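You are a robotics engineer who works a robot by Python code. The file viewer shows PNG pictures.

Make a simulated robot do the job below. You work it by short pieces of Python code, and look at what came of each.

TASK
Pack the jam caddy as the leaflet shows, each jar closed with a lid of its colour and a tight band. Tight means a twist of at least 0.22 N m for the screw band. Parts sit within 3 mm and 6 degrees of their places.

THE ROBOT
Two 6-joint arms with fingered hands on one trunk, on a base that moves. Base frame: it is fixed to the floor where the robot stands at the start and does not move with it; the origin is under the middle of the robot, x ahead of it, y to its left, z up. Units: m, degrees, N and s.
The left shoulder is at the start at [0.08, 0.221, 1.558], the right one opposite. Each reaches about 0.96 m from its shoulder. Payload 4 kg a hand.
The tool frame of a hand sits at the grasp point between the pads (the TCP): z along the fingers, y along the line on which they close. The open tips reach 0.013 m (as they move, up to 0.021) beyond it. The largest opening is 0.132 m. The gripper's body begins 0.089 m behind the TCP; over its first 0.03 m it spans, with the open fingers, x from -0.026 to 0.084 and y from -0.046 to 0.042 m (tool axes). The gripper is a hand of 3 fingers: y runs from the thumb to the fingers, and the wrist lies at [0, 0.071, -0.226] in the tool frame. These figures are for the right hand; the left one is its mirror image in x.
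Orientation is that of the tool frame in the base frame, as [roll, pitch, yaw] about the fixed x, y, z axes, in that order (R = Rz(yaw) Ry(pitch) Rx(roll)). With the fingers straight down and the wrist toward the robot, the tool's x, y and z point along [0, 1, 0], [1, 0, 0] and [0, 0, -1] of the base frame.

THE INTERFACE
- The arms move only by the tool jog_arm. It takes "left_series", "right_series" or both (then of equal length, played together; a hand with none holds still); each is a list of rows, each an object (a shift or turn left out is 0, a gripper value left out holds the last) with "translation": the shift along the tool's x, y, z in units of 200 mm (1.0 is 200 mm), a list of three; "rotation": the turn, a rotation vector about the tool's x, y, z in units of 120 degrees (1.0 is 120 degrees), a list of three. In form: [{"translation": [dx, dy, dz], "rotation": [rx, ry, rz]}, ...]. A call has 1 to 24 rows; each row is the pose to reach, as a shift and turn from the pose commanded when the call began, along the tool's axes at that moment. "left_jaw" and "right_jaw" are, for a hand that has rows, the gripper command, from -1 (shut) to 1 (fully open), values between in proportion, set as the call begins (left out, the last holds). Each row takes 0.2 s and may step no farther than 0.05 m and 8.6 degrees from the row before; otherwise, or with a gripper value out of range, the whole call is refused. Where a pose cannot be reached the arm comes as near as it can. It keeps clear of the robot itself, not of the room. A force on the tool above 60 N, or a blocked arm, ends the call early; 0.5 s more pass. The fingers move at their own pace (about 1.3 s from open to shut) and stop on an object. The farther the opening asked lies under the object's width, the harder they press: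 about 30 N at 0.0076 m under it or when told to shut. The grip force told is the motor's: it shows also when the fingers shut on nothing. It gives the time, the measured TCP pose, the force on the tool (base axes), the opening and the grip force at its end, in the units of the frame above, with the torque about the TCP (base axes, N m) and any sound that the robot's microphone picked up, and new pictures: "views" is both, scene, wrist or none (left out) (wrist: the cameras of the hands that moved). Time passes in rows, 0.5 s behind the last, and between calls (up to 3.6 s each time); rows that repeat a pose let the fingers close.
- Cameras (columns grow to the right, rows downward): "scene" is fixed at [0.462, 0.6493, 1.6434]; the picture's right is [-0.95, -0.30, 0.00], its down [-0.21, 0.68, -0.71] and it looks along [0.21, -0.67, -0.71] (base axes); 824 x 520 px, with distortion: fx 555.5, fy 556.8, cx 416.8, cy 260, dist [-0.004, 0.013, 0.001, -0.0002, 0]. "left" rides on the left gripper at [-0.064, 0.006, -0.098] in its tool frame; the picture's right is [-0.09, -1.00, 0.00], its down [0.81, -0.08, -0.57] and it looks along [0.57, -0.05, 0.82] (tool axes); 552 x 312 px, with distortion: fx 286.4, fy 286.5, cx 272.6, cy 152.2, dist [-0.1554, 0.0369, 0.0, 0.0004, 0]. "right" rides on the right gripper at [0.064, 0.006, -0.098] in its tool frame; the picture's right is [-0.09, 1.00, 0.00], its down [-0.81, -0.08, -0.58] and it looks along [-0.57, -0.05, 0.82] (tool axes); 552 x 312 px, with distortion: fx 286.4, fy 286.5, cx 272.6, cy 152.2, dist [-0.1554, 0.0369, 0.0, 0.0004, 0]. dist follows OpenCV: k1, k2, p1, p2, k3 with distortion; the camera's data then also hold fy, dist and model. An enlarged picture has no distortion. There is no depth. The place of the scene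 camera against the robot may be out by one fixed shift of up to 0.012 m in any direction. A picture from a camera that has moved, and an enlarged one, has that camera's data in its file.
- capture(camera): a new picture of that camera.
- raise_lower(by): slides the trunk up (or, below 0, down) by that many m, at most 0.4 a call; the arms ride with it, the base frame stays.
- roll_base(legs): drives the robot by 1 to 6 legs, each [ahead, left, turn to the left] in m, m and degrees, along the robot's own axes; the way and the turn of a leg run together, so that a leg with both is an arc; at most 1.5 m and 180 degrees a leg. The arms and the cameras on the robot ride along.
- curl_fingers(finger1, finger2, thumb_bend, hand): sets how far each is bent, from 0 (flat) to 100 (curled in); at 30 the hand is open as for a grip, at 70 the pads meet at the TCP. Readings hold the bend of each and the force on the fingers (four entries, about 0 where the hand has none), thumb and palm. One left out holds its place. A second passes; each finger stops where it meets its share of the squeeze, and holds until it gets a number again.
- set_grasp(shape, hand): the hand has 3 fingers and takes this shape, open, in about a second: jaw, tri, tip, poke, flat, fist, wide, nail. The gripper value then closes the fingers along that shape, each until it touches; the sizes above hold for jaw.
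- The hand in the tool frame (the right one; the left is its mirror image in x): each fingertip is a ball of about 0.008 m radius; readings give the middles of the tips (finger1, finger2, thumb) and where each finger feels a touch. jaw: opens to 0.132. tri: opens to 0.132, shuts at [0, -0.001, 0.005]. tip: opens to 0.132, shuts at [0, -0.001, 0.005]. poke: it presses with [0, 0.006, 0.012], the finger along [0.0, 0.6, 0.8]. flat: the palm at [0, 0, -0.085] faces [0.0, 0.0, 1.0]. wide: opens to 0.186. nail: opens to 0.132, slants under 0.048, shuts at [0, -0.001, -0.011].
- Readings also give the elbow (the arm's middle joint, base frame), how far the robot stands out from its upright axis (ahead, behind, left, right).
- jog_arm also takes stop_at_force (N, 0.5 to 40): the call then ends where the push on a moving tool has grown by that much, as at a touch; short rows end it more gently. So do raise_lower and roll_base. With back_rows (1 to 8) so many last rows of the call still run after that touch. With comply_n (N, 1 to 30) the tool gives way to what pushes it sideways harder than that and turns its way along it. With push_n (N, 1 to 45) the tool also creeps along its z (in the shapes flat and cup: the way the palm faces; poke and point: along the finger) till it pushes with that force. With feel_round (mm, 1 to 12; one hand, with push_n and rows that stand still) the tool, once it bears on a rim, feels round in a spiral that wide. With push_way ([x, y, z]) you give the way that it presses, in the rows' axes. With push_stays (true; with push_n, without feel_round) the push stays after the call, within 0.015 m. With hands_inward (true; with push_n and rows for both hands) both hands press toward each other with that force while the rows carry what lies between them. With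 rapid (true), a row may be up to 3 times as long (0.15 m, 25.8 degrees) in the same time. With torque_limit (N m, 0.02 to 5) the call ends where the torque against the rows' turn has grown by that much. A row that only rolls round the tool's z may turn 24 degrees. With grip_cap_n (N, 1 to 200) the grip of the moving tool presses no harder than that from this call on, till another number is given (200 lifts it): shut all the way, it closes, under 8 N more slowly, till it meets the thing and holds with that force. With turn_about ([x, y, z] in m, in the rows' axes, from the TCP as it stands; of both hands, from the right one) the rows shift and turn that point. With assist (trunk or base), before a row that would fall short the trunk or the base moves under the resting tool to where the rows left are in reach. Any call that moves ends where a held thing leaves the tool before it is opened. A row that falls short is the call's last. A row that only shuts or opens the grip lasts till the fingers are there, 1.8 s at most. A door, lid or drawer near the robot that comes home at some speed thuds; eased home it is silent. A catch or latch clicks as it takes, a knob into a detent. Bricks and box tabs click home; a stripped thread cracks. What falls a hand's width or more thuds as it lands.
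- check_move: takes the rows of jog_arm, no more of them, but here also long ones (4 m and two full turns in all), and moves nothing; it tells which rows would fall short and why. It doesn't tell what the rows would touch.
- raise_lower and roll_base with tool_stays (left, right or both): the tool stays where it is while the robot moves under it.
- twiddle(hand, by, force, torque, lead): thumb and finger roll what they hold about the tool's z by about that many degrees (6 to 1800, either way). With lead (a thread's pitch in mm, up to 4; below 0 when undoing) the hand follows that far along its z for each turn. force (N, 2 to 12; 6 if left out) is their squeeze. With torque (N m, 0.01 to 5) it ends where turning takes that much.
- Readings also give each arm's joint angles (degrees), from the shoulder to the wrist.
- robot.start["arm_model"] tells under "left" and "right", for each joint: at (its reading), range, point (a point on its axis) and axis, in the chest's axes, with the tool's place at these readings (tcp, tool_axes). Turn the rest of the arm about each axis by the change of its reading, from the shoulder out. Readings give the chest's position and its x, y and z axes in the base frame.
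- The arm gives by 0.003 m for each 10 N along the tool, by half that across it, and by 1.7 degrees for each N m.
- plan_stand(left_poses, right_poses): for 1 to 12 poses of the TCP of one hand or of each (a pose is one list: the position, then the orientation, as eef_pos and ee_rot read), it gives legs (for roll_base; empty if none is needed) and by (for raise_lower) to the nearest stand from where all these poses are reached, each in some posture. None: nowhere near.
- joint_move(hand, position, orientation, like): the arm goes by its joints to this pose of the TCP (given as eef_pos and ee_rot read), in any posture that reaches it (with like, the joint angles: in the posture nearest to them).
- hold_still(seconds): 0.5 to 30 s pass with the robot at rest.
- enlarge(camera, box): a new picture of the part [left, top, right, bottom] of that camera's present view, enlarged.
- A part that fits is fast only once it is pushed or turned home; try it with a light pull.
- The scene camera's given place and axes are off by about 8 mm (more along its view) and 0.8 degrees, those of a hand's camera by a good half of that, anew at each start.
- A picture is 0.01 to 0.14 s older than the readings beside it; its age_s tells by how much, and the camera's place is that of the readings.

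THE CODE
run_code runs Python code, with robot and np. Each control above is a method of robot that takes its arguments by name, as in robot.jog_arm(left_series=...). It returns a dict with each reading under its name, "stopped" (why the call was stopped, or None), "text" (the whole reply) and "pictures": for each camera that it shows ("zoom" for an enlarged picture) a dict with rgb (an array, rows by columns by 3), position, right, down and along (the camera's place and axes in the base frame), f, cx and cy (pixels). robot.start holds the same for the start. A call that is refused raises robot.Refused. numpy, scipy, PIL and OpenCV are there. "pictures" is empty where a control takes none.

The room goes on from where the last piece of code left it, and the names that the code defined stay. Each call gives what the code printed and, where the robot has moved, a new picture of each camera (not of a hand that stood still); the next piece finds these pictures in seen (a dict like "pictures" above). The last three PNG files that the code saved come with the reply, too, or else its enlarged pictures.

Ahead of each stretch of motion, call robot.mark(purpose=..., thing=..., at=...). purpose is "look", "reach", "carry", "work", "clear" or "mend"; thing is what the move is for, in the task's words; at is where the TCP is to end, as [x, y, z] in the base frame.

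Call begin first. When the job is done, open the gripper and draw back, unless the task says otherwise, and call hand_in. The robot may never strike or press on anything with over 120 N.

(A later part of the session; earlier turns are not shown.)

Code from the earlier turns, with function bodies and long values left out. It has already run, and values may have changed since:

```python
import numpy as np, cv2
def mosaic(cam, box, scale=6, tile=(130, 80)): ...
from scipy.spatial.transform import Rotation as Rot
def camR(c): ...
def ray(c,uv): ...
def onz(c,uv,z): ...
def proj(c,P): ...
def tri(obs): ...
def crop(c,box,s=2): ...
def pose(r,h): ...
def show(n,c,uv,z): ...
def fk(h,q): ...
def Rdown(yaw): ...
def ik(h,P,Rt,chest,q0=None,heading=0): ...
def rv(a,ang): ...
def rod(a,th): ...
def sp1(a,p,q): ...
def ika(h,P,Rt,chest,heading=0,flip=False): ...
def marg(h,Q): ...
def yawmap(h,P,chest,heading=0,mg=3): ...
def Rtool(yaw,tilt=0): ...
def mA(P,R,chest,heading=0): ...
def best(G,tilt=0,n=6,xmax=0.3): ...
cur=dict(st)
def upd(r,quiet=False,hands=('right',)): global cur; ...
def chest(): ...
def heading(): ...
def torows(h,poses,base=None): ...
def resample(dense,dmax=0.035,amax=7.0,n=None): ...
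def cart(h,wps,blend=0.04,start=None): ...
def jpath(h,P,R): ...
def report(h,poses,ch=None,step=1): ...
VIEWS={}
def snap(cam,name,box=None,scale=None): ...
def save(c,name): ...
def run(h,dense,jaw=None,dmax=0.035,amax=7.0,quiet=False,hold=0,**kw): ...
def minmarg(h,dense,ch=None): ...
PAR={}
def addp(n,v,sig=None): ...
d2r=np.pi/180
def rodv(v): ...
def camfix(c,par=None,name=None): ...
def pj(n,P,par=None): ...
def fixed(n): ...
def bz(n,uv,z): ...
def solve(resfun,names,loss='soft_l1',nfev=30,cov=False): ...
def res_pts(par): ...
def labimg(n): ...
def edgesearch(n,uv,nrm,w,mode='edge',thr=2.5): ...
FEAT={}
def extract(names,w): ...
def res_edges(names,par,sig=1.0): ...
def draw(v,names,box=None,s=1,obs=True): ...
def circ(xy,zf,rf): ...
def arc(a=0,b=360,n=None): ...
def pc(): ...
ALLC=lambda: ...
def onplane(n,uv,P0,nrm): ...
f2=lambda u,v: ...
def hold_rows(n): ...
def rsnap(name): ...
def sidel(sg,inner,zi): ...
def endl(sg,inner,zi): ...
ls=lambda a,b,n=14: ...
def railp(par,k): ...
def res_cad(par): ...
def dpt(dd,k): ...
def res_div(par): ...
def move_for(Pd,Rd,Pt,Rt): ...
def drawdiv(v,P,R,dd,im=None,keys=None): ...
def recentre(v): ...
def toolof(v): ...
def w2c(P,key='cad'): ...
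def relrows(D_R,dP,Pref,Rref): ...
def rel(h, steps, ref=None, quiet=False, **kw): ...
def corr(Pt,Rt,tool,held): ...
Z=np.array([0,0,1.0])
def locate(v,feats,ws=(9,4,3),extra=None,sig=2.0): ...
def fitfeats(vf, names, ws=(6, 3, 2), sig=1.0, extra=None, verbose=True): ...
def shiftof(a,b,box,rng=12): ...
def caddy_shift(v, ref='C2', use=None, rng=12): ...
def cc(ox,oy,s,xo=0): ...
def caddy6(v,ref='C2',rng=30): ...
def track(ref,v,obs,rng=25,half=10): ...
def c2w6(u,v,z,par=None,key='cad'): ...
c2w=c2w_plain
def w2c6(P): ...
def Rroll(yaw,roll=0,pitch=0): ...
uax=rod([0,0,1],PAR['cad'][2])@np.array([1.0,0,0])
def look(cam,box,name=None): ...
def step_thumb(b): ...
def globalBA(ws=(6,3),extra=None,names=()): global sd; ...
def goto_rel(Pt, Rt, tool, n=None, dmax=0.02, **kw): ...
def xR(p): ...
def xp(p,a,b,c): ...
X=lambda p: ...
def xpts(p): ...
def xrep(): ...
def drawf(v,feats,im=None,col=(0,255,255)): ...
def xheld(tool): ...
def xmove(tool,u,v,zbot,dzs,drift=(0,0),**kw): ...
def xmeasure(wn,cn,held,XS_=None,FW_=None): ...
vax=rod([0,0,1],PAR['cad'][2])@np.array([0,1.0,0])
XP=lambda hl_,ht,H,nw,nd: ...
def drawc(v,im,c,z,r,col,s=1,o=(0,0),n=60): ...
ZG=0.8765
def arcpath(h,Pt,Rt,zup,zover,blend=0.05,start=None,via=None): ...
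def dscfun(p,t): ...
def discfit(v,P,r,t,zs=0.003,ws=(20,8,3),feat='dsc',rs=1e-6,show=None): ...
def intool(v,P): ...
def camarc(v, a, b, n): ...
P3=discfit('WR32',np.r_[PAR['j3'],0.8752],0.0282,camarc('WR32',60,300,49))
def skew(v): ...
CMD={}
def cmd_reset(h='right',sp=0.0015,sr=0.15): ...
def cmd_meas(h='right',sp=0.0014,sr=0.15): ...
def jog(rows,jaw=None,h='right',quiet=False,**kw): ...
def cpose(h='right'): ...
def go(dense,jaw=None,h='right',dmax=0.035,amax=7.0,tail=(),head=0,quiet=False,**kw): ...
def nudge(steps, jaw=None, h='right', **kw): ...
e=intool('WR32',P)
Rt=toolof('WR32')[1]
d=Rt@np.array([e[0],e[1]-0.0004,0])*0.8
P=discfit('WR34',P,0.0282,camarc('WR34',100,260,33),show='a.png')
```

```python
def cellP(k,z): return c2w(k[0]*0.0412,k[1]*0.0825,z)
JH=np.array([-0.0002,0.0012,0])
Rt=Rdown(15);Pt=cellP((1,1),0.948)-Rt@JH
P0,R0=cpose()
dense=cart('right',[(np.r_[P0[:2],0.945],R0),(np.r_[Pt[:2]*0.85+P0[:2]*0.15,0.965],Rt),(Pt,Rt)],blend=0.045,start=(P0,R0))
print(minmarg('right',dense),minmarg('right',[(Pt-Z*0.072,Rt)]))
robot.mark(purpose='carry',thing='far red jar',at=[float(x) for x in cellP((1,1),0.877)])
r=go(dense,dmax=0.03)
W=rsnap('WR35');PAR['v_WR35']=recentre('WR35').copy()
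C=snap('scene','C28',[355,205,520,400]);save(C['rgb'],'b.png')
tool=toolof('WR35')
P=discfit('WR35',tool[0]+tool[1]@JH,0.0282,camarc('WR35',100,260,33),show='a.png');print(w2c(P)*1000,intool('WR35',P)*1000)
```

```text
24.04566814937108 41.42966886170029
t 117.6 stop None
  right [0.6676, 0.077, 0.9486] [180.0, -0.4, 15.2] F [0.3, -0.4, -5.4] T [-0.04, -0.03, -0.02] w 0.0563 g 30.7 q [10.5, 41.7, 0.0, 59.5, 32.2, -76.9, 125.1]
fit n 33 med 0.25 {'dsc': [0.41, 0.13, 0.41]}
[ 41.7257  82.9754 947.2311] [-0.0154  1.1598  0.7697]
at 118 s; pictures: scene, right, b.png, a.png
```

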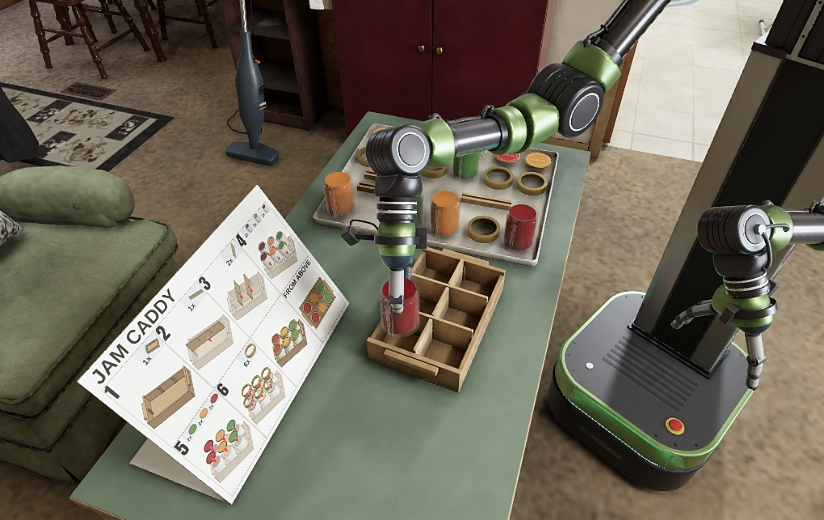

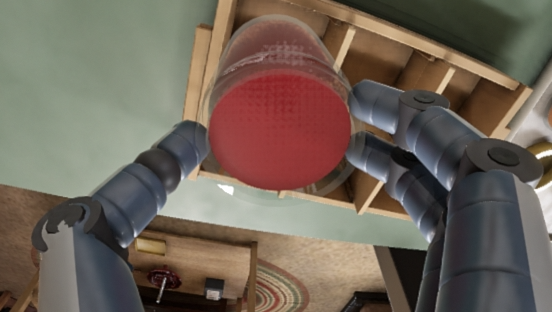

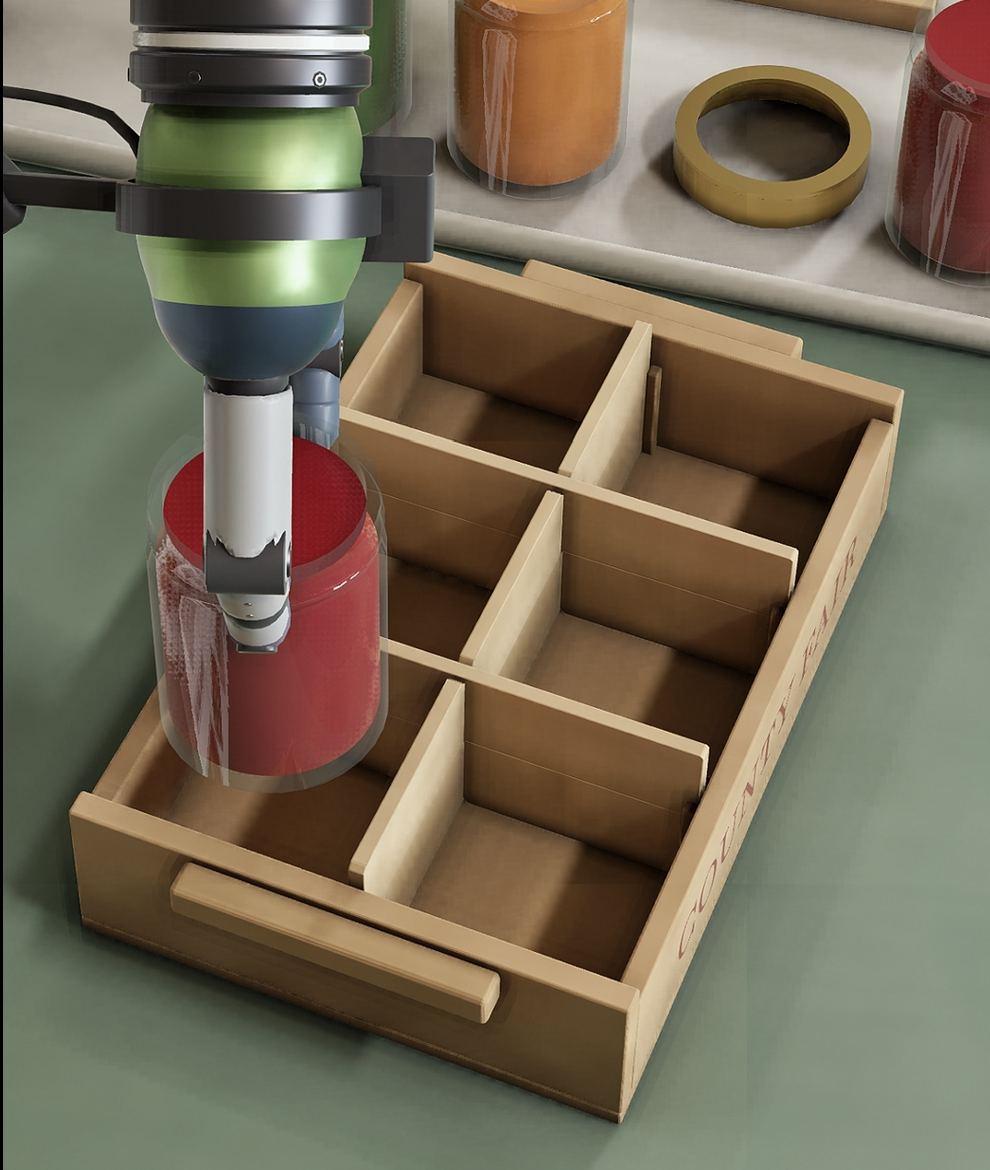

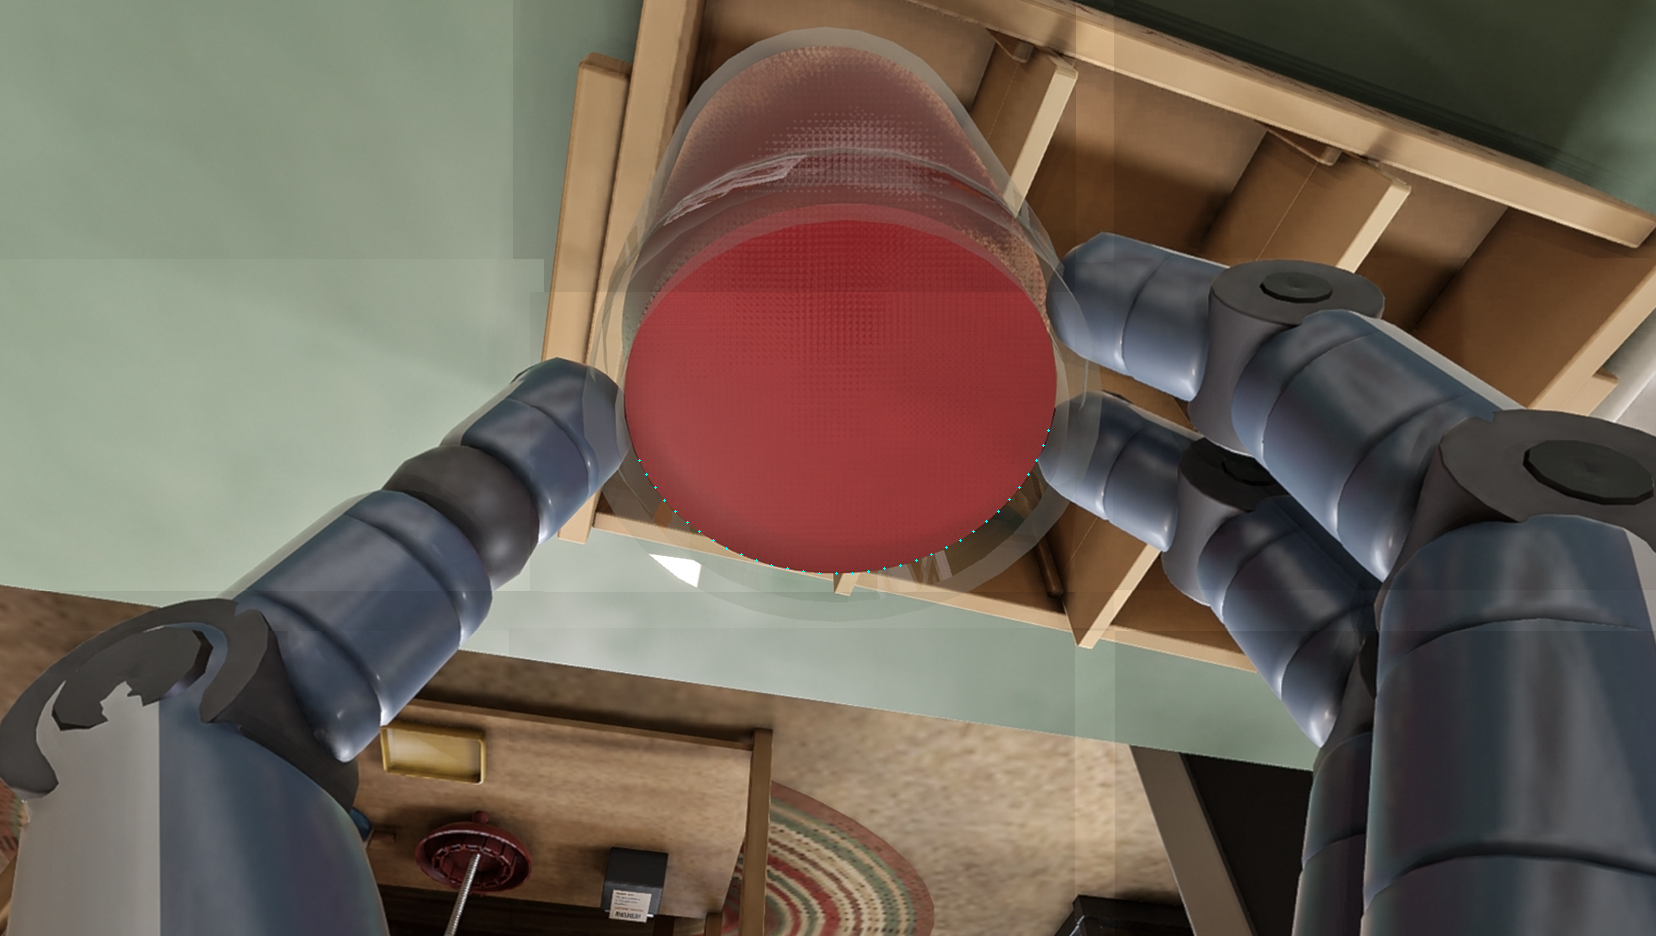

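```python
addp('jp',np.r_[PAR['j2'],0.8755],[0.01,0.01,0.003]);addp('jt',[0,0],[1e-6,1e-6]);addp('jd',[0.0335,0.087,0.031,0.080],[0.003,0.004,0.003,0.005])
def jring(rf,hf):
    def fun(p,t):
        r=rf(p);h=hf(p);tx,ty=p['jt']/0.087;c,s=r*np.cos(t),r*np.sin(t)
        return p['jp']+np.stack([c+tx*h,s+ty*h,-h+tx*c+ty*s],1)
    return fun
FEAT['Jt']=(jring(lambda p:0.0282,lambda p:0),{},'edge')
FEAT['Jb']=(jring(lambda p:p['jd'][0],lambda p:p['jd'][1]),{},'edge')
FEAT['Jm']=(jring(lambda p:p['jd'][2],lambda p:p['jd'][3]),{},'edge')
def scarc(P,a,b,n):
    c=VIEWS['C28']['position'];return np.arctan2(c[1]-P[1],c[0]-P[0])+np.radians(np.linspace(a,b,n))
# calibrate on the upright jar j2 (WR33 and scene T5)
PAR['jp']=np.r_[0.8449,-0.2593,0.8757]
vf={'WR33':{'Jt':camarc('WR33',70,290,33),'Jb':camarc('WR33',-45,45,19)},'T5':{'Jt':scarc(PAR['jp'],90,270,19),'Jb':scarc(PAR['jp'],-50,50,15),'Jm':scarc(PAR['jp'],-50,50,15)}}
fitfeats(vf,['jp','jd','v_WR33'],ws=(6,3,2));print(PAR['jp'],PAR['jd'])
u=pj('T5',PAR['jp']).astype(int)
save(crop(dict(rgb=drawf('T5',vf['T5'])),[u[0]-130,u[1]-80,u[0]+130,u[1]+280],3),'a.png');save(drawf('WR33',vf['WR33'])[:650,450:1250],'b.png')
```

```text
fit n 101 med 0.25 {'jp': [0.18, 0.35, 0.29], 'jd': [0.13, 0.3, 0.87, 0.93]}
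[ 0.8449 -0.2588  0.8754] [0.0338 0.0857 0.0293 0.0827]
at 118 s; pictures: a.png, b.png
```

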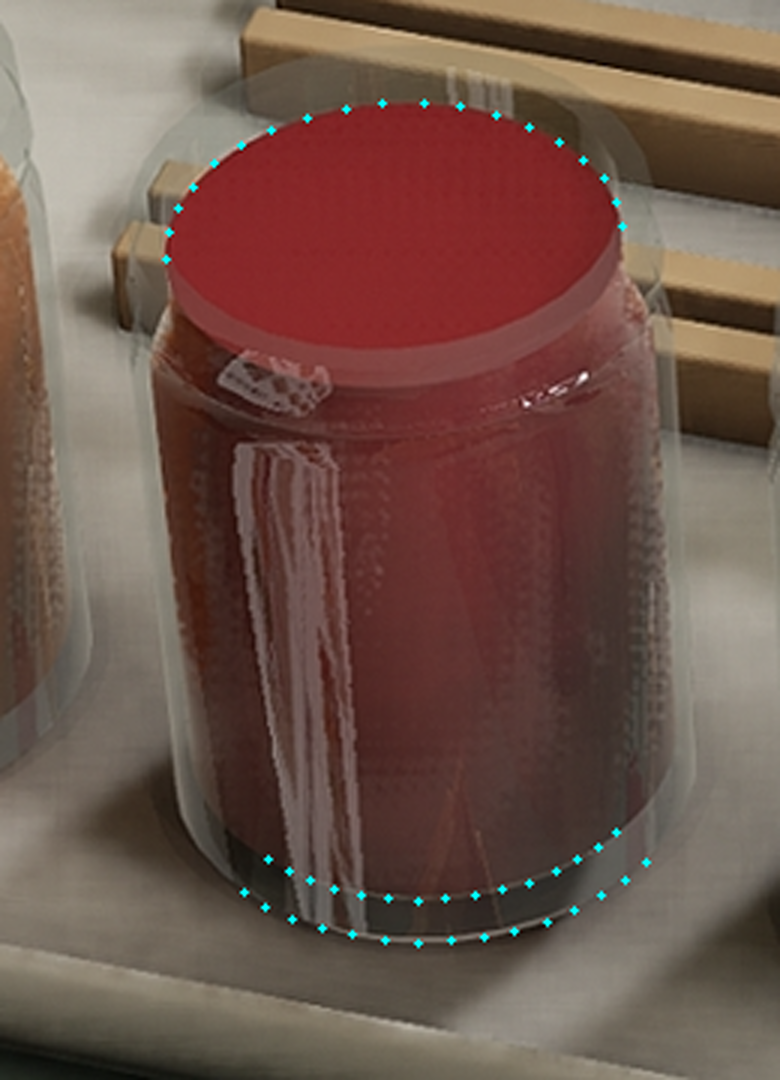

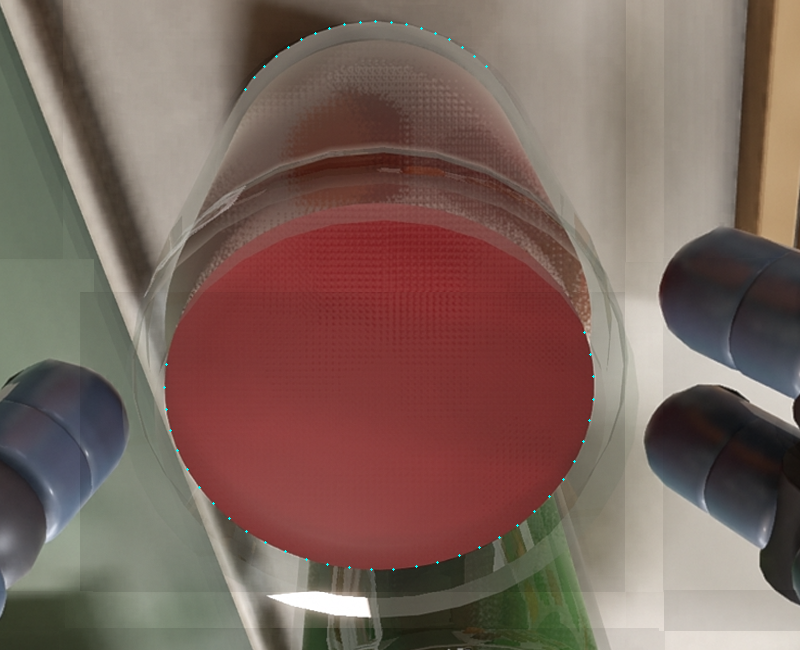

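```python
def jarmeas(wn,cn,show=True,JH_=None,scene=True):
    PAR['v_'+wn]=recentre(wn).copy();tool=toolof(wn)
    addp('jp',tool[0]+tool[1]@(np.array([0,0.0012,0.001]) if JH_ is None else JH_),[0.005,0.005,0.003]);addp('jt',[0,0],[0.003,0.003])
    fw={'Jt':camarc(wn,100,260,33),'Jb':camarc(wn,-45,45,19)}
    fitfeats({wn:fw},['jp','jt'],ws=(12,6,3),verbose=False)
    print('wrist: top',np.round(w2c(PAR['jp'])*1000,1),'bottom',np.round(w2c(PAR['jp']+np.r_[PAR['jt'],0])[:2]*1000,1),'in hand',np.round(intool(wn,PAR['jp'])*1000,1))
    if scene:
        fs={'Jt':scarc(PAR['jp'],70,290,33),'Jb':scarc(PAR['jp'],-50,50,15),'Jm':scarc(PAR['jp'],-50,50,15)}
        if PAR['jp'][2]<0.93: fs={'Jt':fs['Jt']}
        fitfeats({wn:fw,cn:fs},['jp','jt','v_'+wn],ws=(4,2),verbose=False)
        print('both : top',np.round(w2c(PAR['jp'])*1000,1),'bottom',np.round(w2c(PAR['jp']+np.r_[PAR['jt'],0])[:2]*1000,1))
    if show:
        a=drawf(wn,fw)[:700,450:1250]
        if scene:
            u=pj(cn,PAR['jp']).astype(int);x0=max(u[0]-170,0);y0=max(u[1]-100,0)
            b=cv2.resize(drawf(cn,fs)[y0:y0+420,x0:x0+340],(567,700),interpolation=cv2.INTER_CUBIC);a=np.hstack([a,b])
        save(a,'a.png')
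    return PAR['jp'].copy(),PAR['jp']+np.r_[PAR['jt'],0]
top,bot=jarmeas('WR35','C28')
```

```text
wrist: top [ 41.7  82.7 947.1] bottom [41.2 84.1] in hand [-0.2  1.4  0.9]
both : top [ 42.3  83.3 946.8] bottom [41.6 84.6]
at 118 s; pictures: a.png
```

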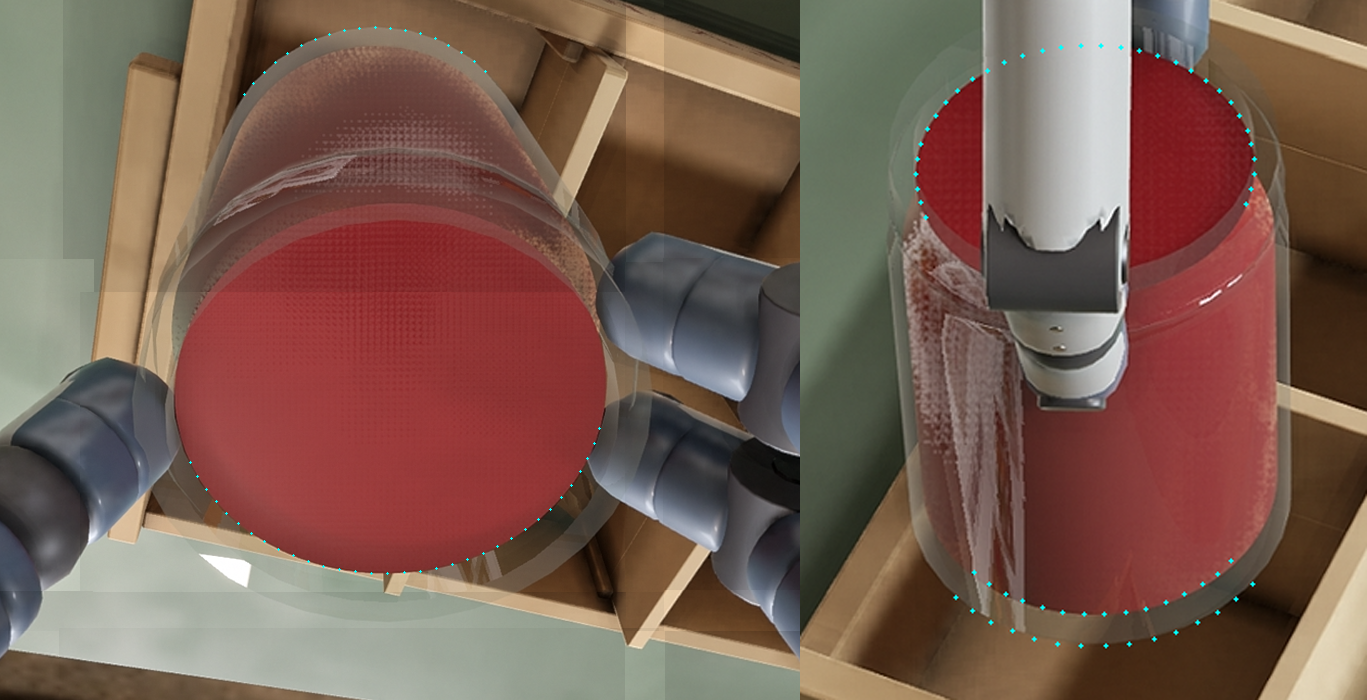

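```python
P0,R0=cpose()
d=cellP((1,1),0)-bot;d[2]=0
dz=top[2]-0.8757
dense=cart('right',[(P0+0.7*d-Z*0.01,R0),(P0+0.7*d-Z*(dz-0.003),R0)],blend=0.005,start=(P0,R0))
r=go(dense,dmax=0.016)
W=rsnap('WR36');C=snap('scene','C29',[355,205,520,400])
top,bot=jarmeas('WR36','C29')
```

```text
t 119.3 stop None
  right [0.6692, 0.0764, 0.8798] [-179.9, -0.4, 15.2] F [0.5, 0.3, -3.8] T [0.0, 0.0, 0.01] w 0.0563 g 30.2 q [10.5, 41.6, 0.0, 48.3, 34.3, -67.5, 118.5]
wrist: top [ 42.3  81.7 879.2] bottom [41.7 83.3] in hand [-0.2  1.4  1. ]
both : top [ 42.2  81.8 879.2] bottom [41.6 83.4]
at 119 s; pictures: scene, right, a.png
```

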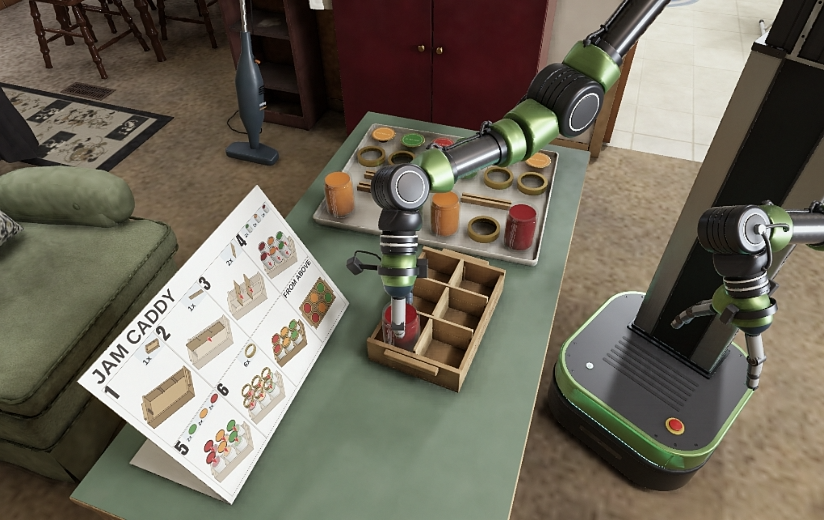

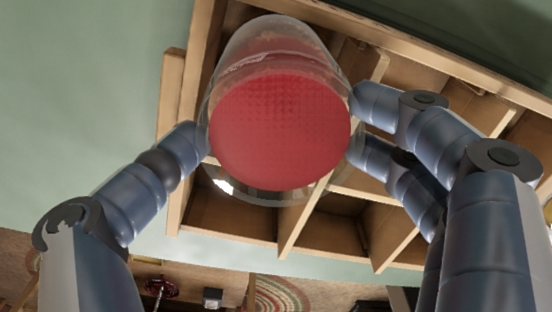

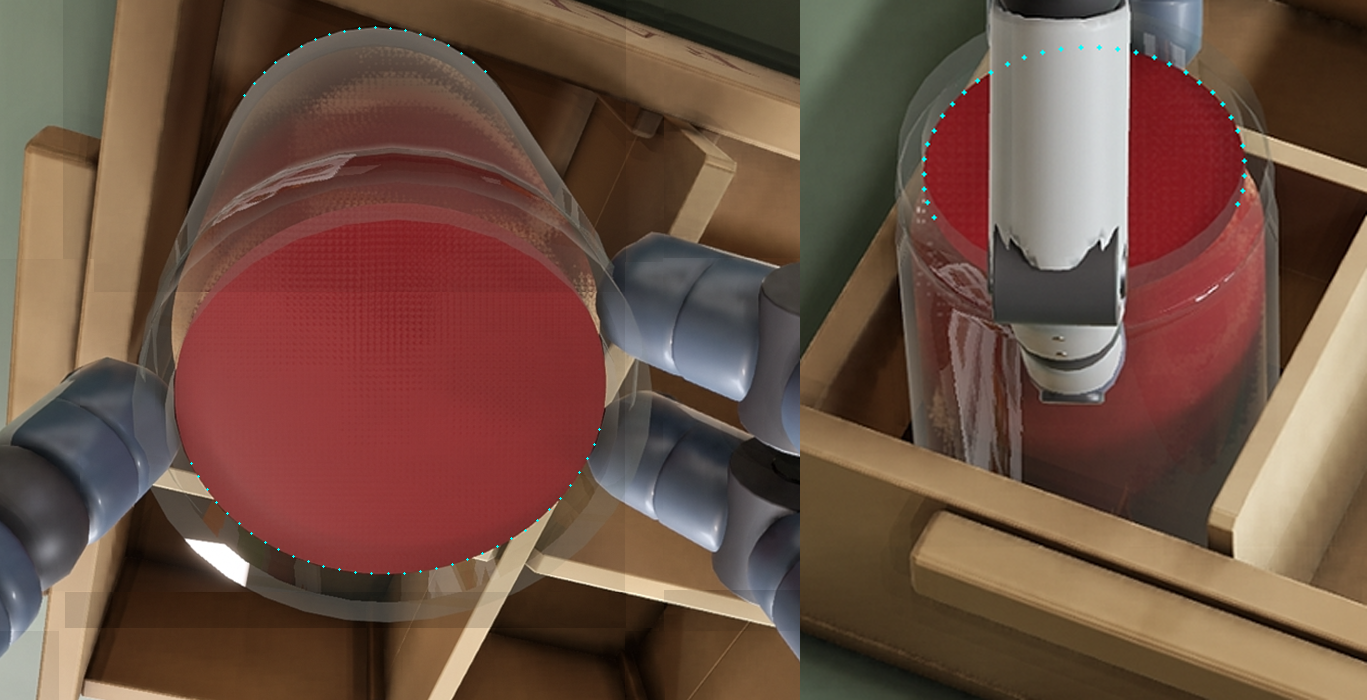

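```python
d=-0.0007*vax-0.0003*uax
r=nudge([d-Z*0.002,d-Z*0.0035,d-Z*0.0045,d-Z*0.0052])
print(cur['right_force'])
if cur['right_force'][2]>-2.0:
    robot.mark(purpose='clear',thing='far red jar',at=[float(x) for x in cellP((1,1),0.92)])
    r=jog(hold_rows(1),jaw=0.25)
W=rsnap('WR37');C=snap('scene','C30',[355,205,520,400])
top,bot=jarmeas('WR37','C30')
```

```text
t 120.1 stop None
  right [0.6682, 0.0748, 0.8765] [180.0, -0.4, 15.2] F [0.5, 0.8, -2.9] T [-0.05, -0.03, 0.02] w 0.0564 g 30.5 q [10.5, 41.4, 0.0, 48.1, 34.3, -67.1, 118.3]
[0.5, 0.8, -2.9]
wrist: top [ 41.7  80.5 875.7] bottom [41.6 81.9] in hand [-0.1  1.4  0.8]
both : top [ 41.6  80.4 875.7] bottom [41.5 81.8]
at 120 s; pictures: scene, right, a.png
```

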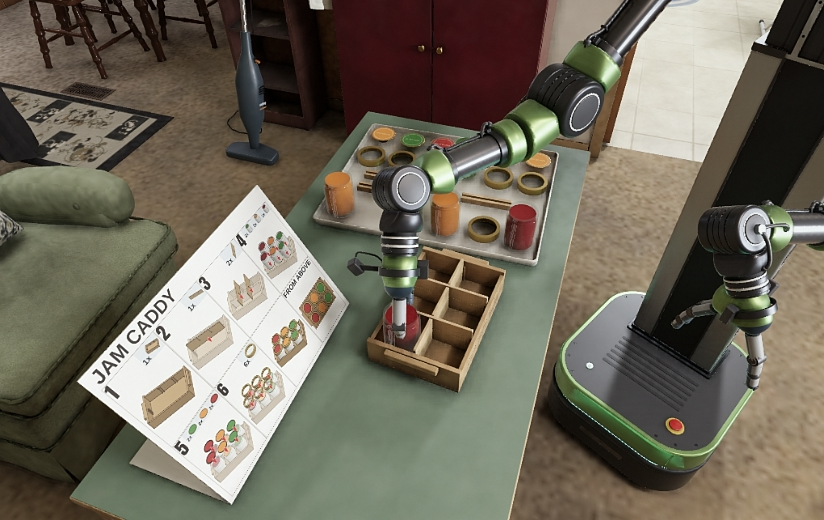

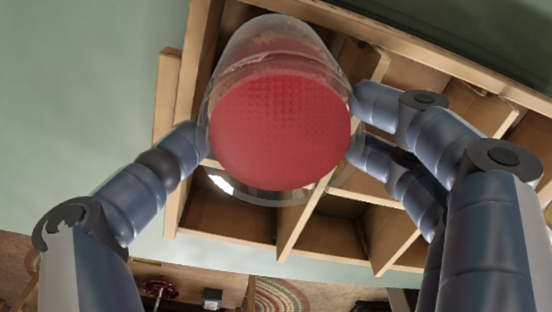

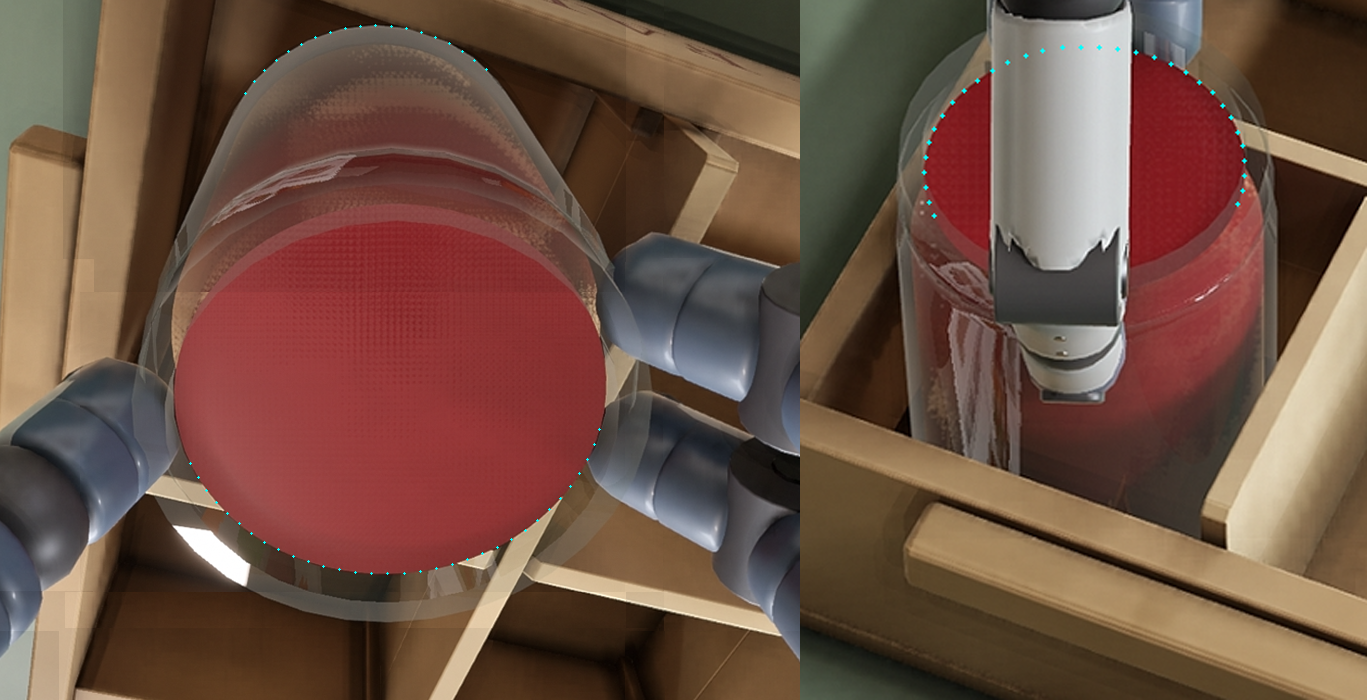

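```python
JH=np.array([0,0.0012,0]);NV=[38,31]
def nv():
    NV[0]+=1;return 'WR%d'%NV[0]
def nc():
    NV[1]+=1;return 'C%d'%NV[1]
CB=[355,205,520,400]
def release(thing,jaw,dz=0.0005):
    P0,_=cpose();robot.mark(purpose='clear',thing=thing,at=[float(x) for x in P0+Z*0.04])
    return nudge([-Z*dz],jaw=jaw)
def reachjar(j,yaw,thing,zup=0.92,zover=0.935,jaw=0.3):
    Rt=Rdown(yaw);Pt=np.r_[PAR[j]+[0,-0.0005],ZG]-Rt@JH
    dense=arcpath('right',Pt,Rt,zup,zover,blend=0.03,start=cpose())
    m=minmarg('right',dense);print('margin',m);assert m>2
    robot.mark(purpose='reach',thing=thing,at=[float(x) for x in Pt])
    go(dense,jaw=jaw)
    return seejar(j)
def seejar(j):
    wn=nv();rsnap(wn);PAR['v_'+wn]=recentre(wn).copy()
    P=discfit(wn,np.r_[PAR[j],0.8755],0.0282,camarc(wn,70,290,45),show='a.png')
    e=intool(wn,P);print('jar',P,'in tool',np.round(e*1000,1));return e,toolof(wn)[1]
release('far red jar',0.3)
wn=nv();rsnap(wn);cn=nc();snap('scene',cn,CB);jarmeas(wn,cn,show=False)
e,Rt=reachjar('j6',10,'near red jar')
```

```text
t 121.4 stop None
  right [0.6663, 0.0729, 0.8736] [-179.9, -0.2, 15.2] F [0.0, -0.4, 0.2] T [-0.01, 0.05, -0.01] w 0.087 g 0.1 q [10.6, 41.3, 0.0, 47.9, 34.5, -66.9, 118.1]
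wrist: top [ 40.4  80.9 875.2] bottom [40.5 81. ] in hand [ 0.6 -0.4 -1.2]
both : top [ 41.1  81.3 875.4] bottom [40.9 81.3]
margin 16.907323258492085
t 125.0 stop None
  right [0.5098, -0.2603, 0.8736] [179.9, 0.2, 10.0] F [0.5, 0.5, 0.2] T [0.03, 0.0, -0.01] w 0.0875 g 0.0 q [29.1, -15.9, 0.0, 124.0, 36.5, -90.3, 118.5]
fit n 45 med 0.2 {'dsc': [0.16, 0.05, 0.15]}
jar [ 0.5088 -0.2622  0.8754] in tool [-0.8  0.6 -1.6]
at 125 s; pictures: scene, right, a.png
```

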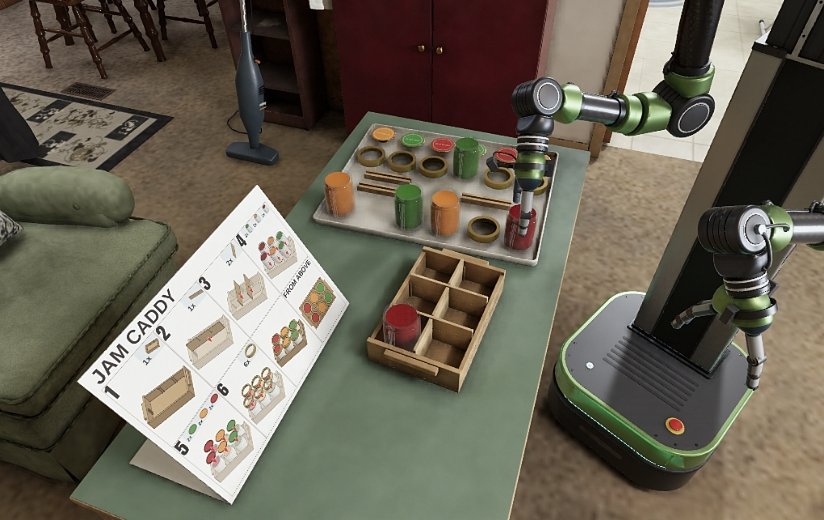

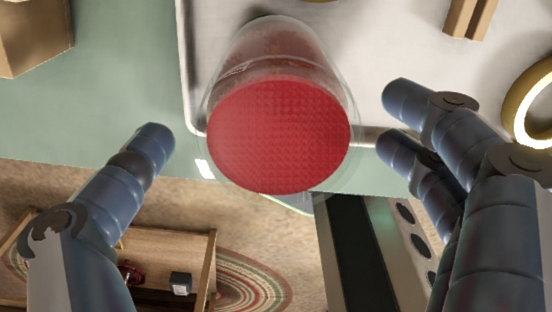

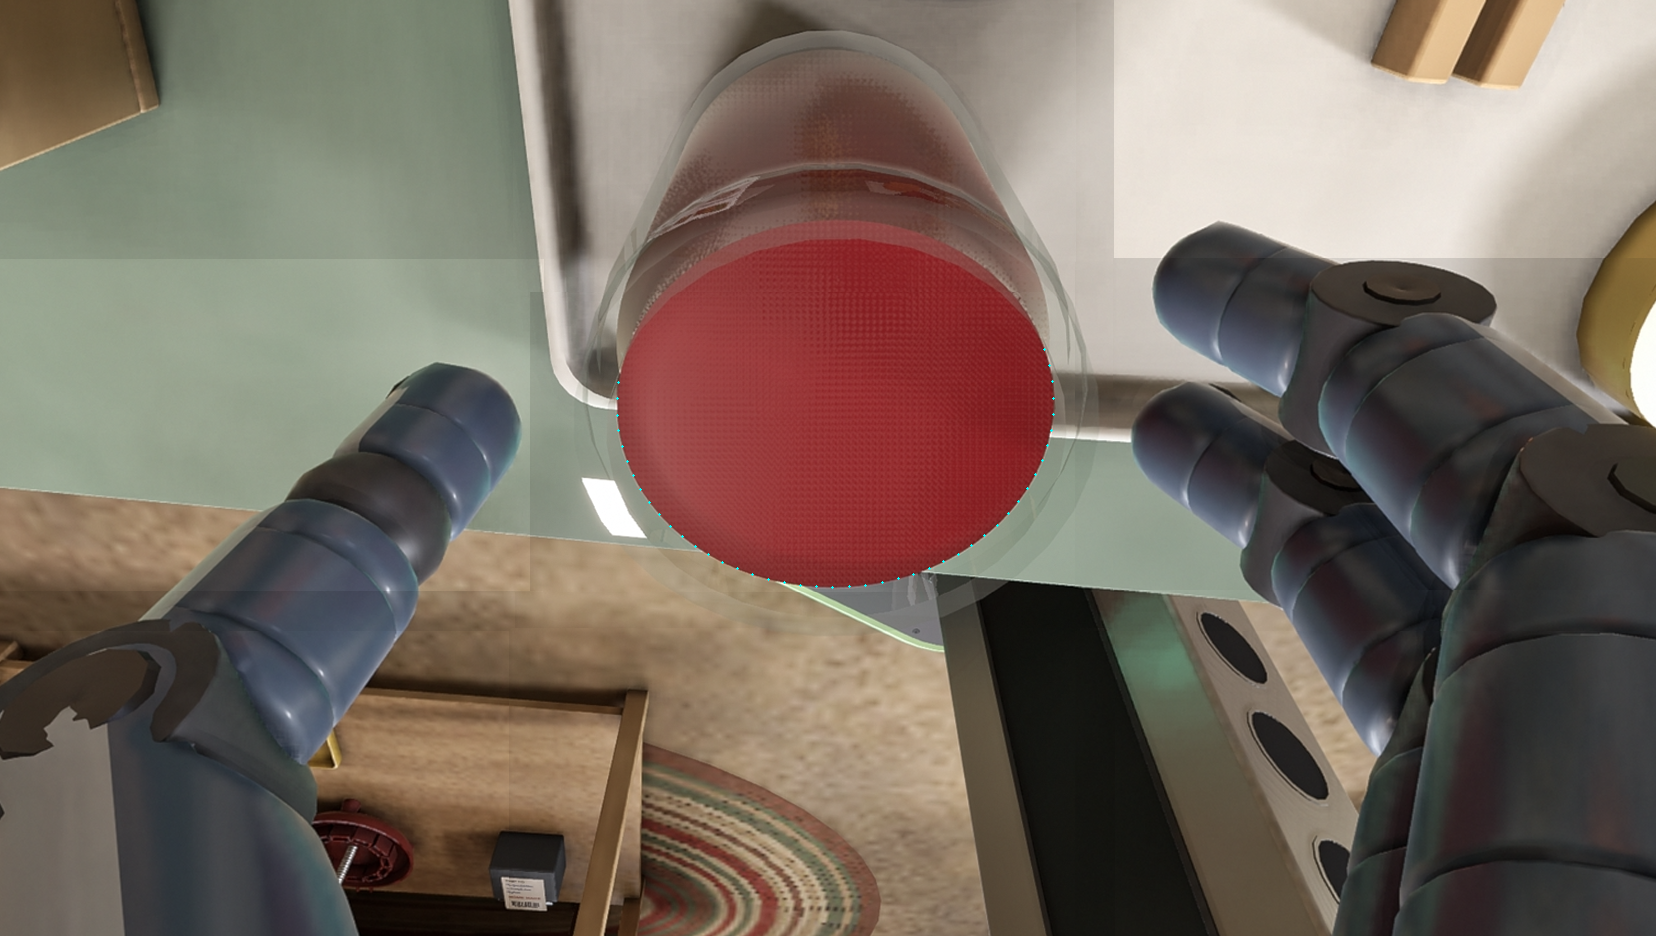

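```python
def cmd_meas(h='right',sp=0.0014,sr=0.15):
    P,R,S=CMD[h];Pm,Rm=pose(cur,h);F=np.array(cur[h+'_force'])
    if np.linalg.norm(F)>8: return
    y=np.r_[Pm-P,Rot.from_matrix(Rm@R.T).as_rotvec()]
    if np.abs(y[:3]).max()>0.008 or np.abs(y[3:]).max()>1.5*d2r: print('cmd reset',y[:3]*1000,y[3:]/d2r);cmd_reset(h);return
    K=S@np.linalg.inv(S+np.diag([sp**2]*3+[(sr*d2r)**2]*3));d=K@y
    CMD[h]=[P+d[:3],rodv(d[3:])@R,(np.eye(6)-K)@S]
print(cpose()[0]);CMD['right'][0][2]=0.874
def gripjar(e,Rt):
    d=Rt@np.array([e[0],e[1]-0.0012,0])
    if np.linalg.norm(d)>0.0013:
        nudge([0.75*d,0.75*d],jaw=0.13)
    jog(hold_rows(1),jaw=-1)
    print(cur['right_fingertips'],cur['right_finger forces'])
    wn=nv();rsnap(wn);top,bot=jarmeas(wn,None,scene=False,show=False)
    assert cur['right_width']>0.05 and cur['right_gripper_force']>20
    return intool(wn,top),intool(wn,bot)
def carryjar(k,yaw,thing,ht,hb,zc=0.958,via=None):
    Rt=Rdown(yaw);P0,R0=cpose()
    zt=0.8757+ht[2]+0.004
    Pt=cellP(k,zt)-Rt@np.r_[hb[:2],0]
    w=[(np.r_[P0[:2],zc-0.01],R0)]+(via or [])+[(np.r_[Pt[:2],zc+0.012],Rt),(np.r_[Pt[:2],zc-0.018],Rt)]
    d1=cart('right',w,blend=0.025,start=(P0,R0));d2=cart('right',[(Pt,Rt)],start=d1[-1])
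    m=minmarg('right',d1+d2);print('margin',m);assert m>2
    robot.mark(purpose='carry',thing=thing,at=[float(x) for x in Pt-Z*0.004])
    go(d1,dmax=0.03,tail=resample(d2,0.016))
    wn=nv();rsnap(wn);cn=nc();snap('scene',cn,CB)
    return jarmeas(wn,cn,JH_=ht)
ht,hb=gripjar(e,Rt);print(ht,hb)
```

```text
[ 0.5094 -0.2611  0.8756]
t 126.8 stop None
  right [0.5106, -0.2605, 0.8724] [179.8, 0.2, 10.0] F [-0.2, 0.1, 0.0] T [-0.05, 0.02, -0.01] w 0.0565 g 30.0 q [29.0, -15.9, 0.0, 123.9, 36.4, -90.2, 118.6]
[[0.0124, 0.0361, 0.005], [-0.0121, 0.0369, 0.0044], [0.0006, -0.0363, 0.0036]] [15.3, 15.1, 0.0, 0.0, 30.2, 0.0]
wrist: top [ -78.8 -268.1  870.8] bottom [ -80.  -270.2] in hand [-0.  -0.9  1.9]
[-0.     -0.0009  0.0019] [-0.0018  0.0007  0.0019]
at 127 s; pictures: scene, right, 1093_zoom.png, 1094_zoom.png, 1095_zoom.png
```

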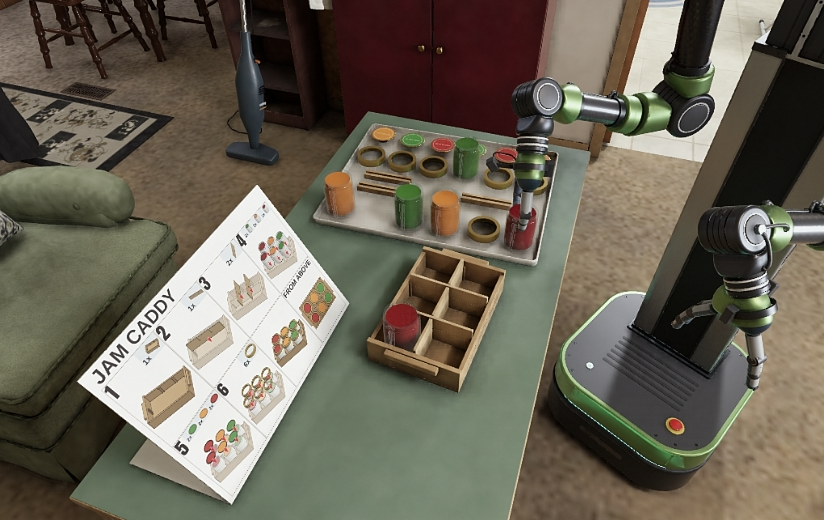

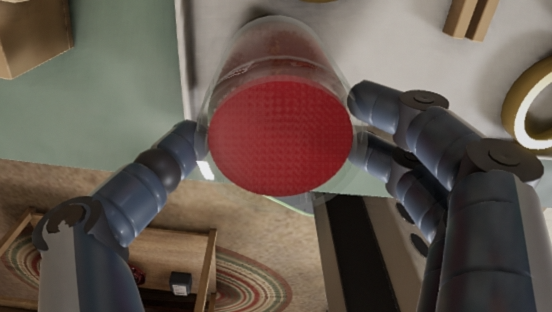

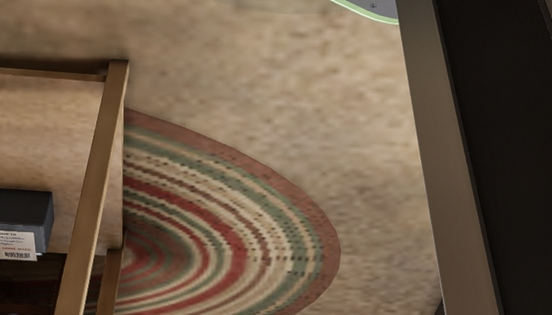

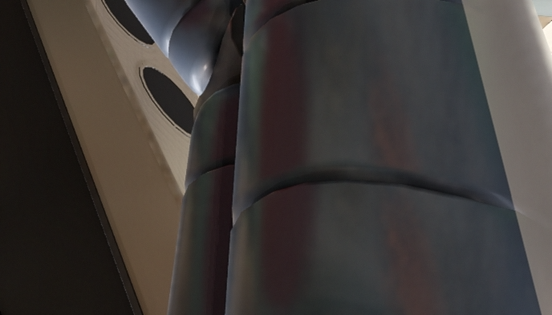

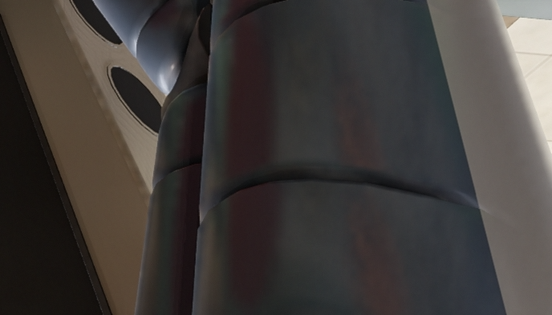

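```python
def jarmeas(wn,cn,show=True,JH_=None,scene=True):
    PAR['v_'+wn]=recentre(wn).copy();tool=toolof(wn)
    addp('jp',tool[0]+tool[1]@(np.array([0,0.0012,0.000]) if JH_ is None else JH_),[0.005,0.005,0.004]);addp('jt',[0,0],[0.003,0.003])
    fw={'Jt':camarc(wn,100,260,33),'Jb':camarc(wn,-45,45,19)}
    fitfeats({wn:{'Jt':fw['Jt']}},['jp'],ws=(30,12,4),sig=3,verbose=False)
    fitfeats({wn:fw},['jp','jt'],ws=(8,5,3),verbose=False)
    print('wrist: top',np.round(w2c(PAR['jp'])*1000,1),'bottom',np.round(w2c(PAR['jp']+np.r_[PAR['jt'],0])[:2]*1000,1),'in hand',np.round(intool(wn,PAR['jp'])*1000,1))
    if scene:
        fs={'Jt':scarc(PAR['jp'],70,290,33),'Jb':scarc(PAR['jp'],-50,50,15),'Jm':scarc(PAR['jp'],-50,50,15)}
        if PAR['jp'][2]<0.93: fs={'Jt':fs['Jt']}
        fitfeats({wn:fw,cn:fs},['jp','jt','v_'+wn],ws=(4,2),verbose=False)
        print('both : top',np.round(w2c(PAR['jp'])*1000,1),'bottom',np.round(w2c(PAR['jp']+np.r_[PAR['jt'],0])[:2]*1000,1))
    if show:
        a=drawf(wn,fw)[:700,450:1250]
        if scene:
            u=pj(cn,PAR['jp']).astype(int);x0=min(max(u[0]-170,0),650);y0=max(u[1]-100,0)
            b=cv2.resize(drawf(cn,fs)[y0:y0+420,x0:x0+340],(567,700),interpolation=cv2.INTER_CUBIC);a=np.hstack([a,b])
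        save(a,'a.png')
    return PAR['jp'].copy(),PAR['jp']+np.r_[PAR['jt'],0]
wn='WR%d'%NV[0]
top,bot=jarmeas(wn,None,scene=False);ht,hb=intool(wn,top),intool(wn,bot);print(ht,hb)
```

```text
wrist: top [ -78.7 -270.6  875.1] bottom [ -79.3 -270. ] in hand [-0.7  1.5 -2.5]
[-0.0007  0.0015 -0.0025] [-0.0011  0.0007 -0.0025]
at 127 s; pictures: a.png
```

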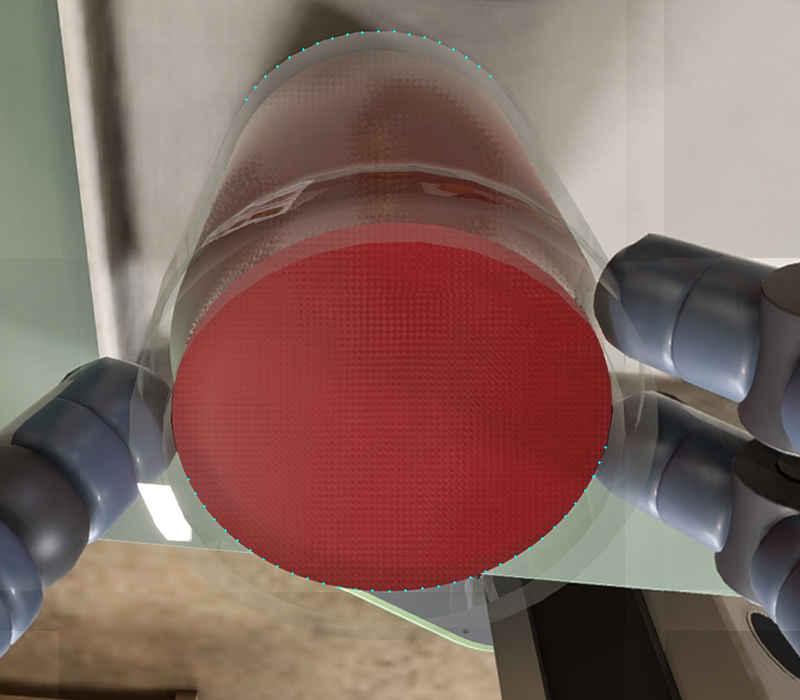

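```python
top,bot=carryjar((-1,1),10,'near red jar',ht,hb,zc=0.953)
```

```text
margin 15.608436249143026
t 131.6 stop None
  right [0.589, 0.085, 0.8782] [179.9, 0.2, 10.0] F [0.1, -0.1, -4.4] T [0.0, 0.01, -0.01] w 0.0564 g 30.0 q [3.5, 32.3, 0.0, 64.1, 27.9, -67.0, 133.8]
wrist: top [-38.5  82.  879.5] bottom [-38.9  83.5] in hand [-0.5  1.5 -2.1]
both : top [-39.5  81.2 879.7] bottom [-39.3  82.8]
at 132 s; pictures: scene, right, a.png
```

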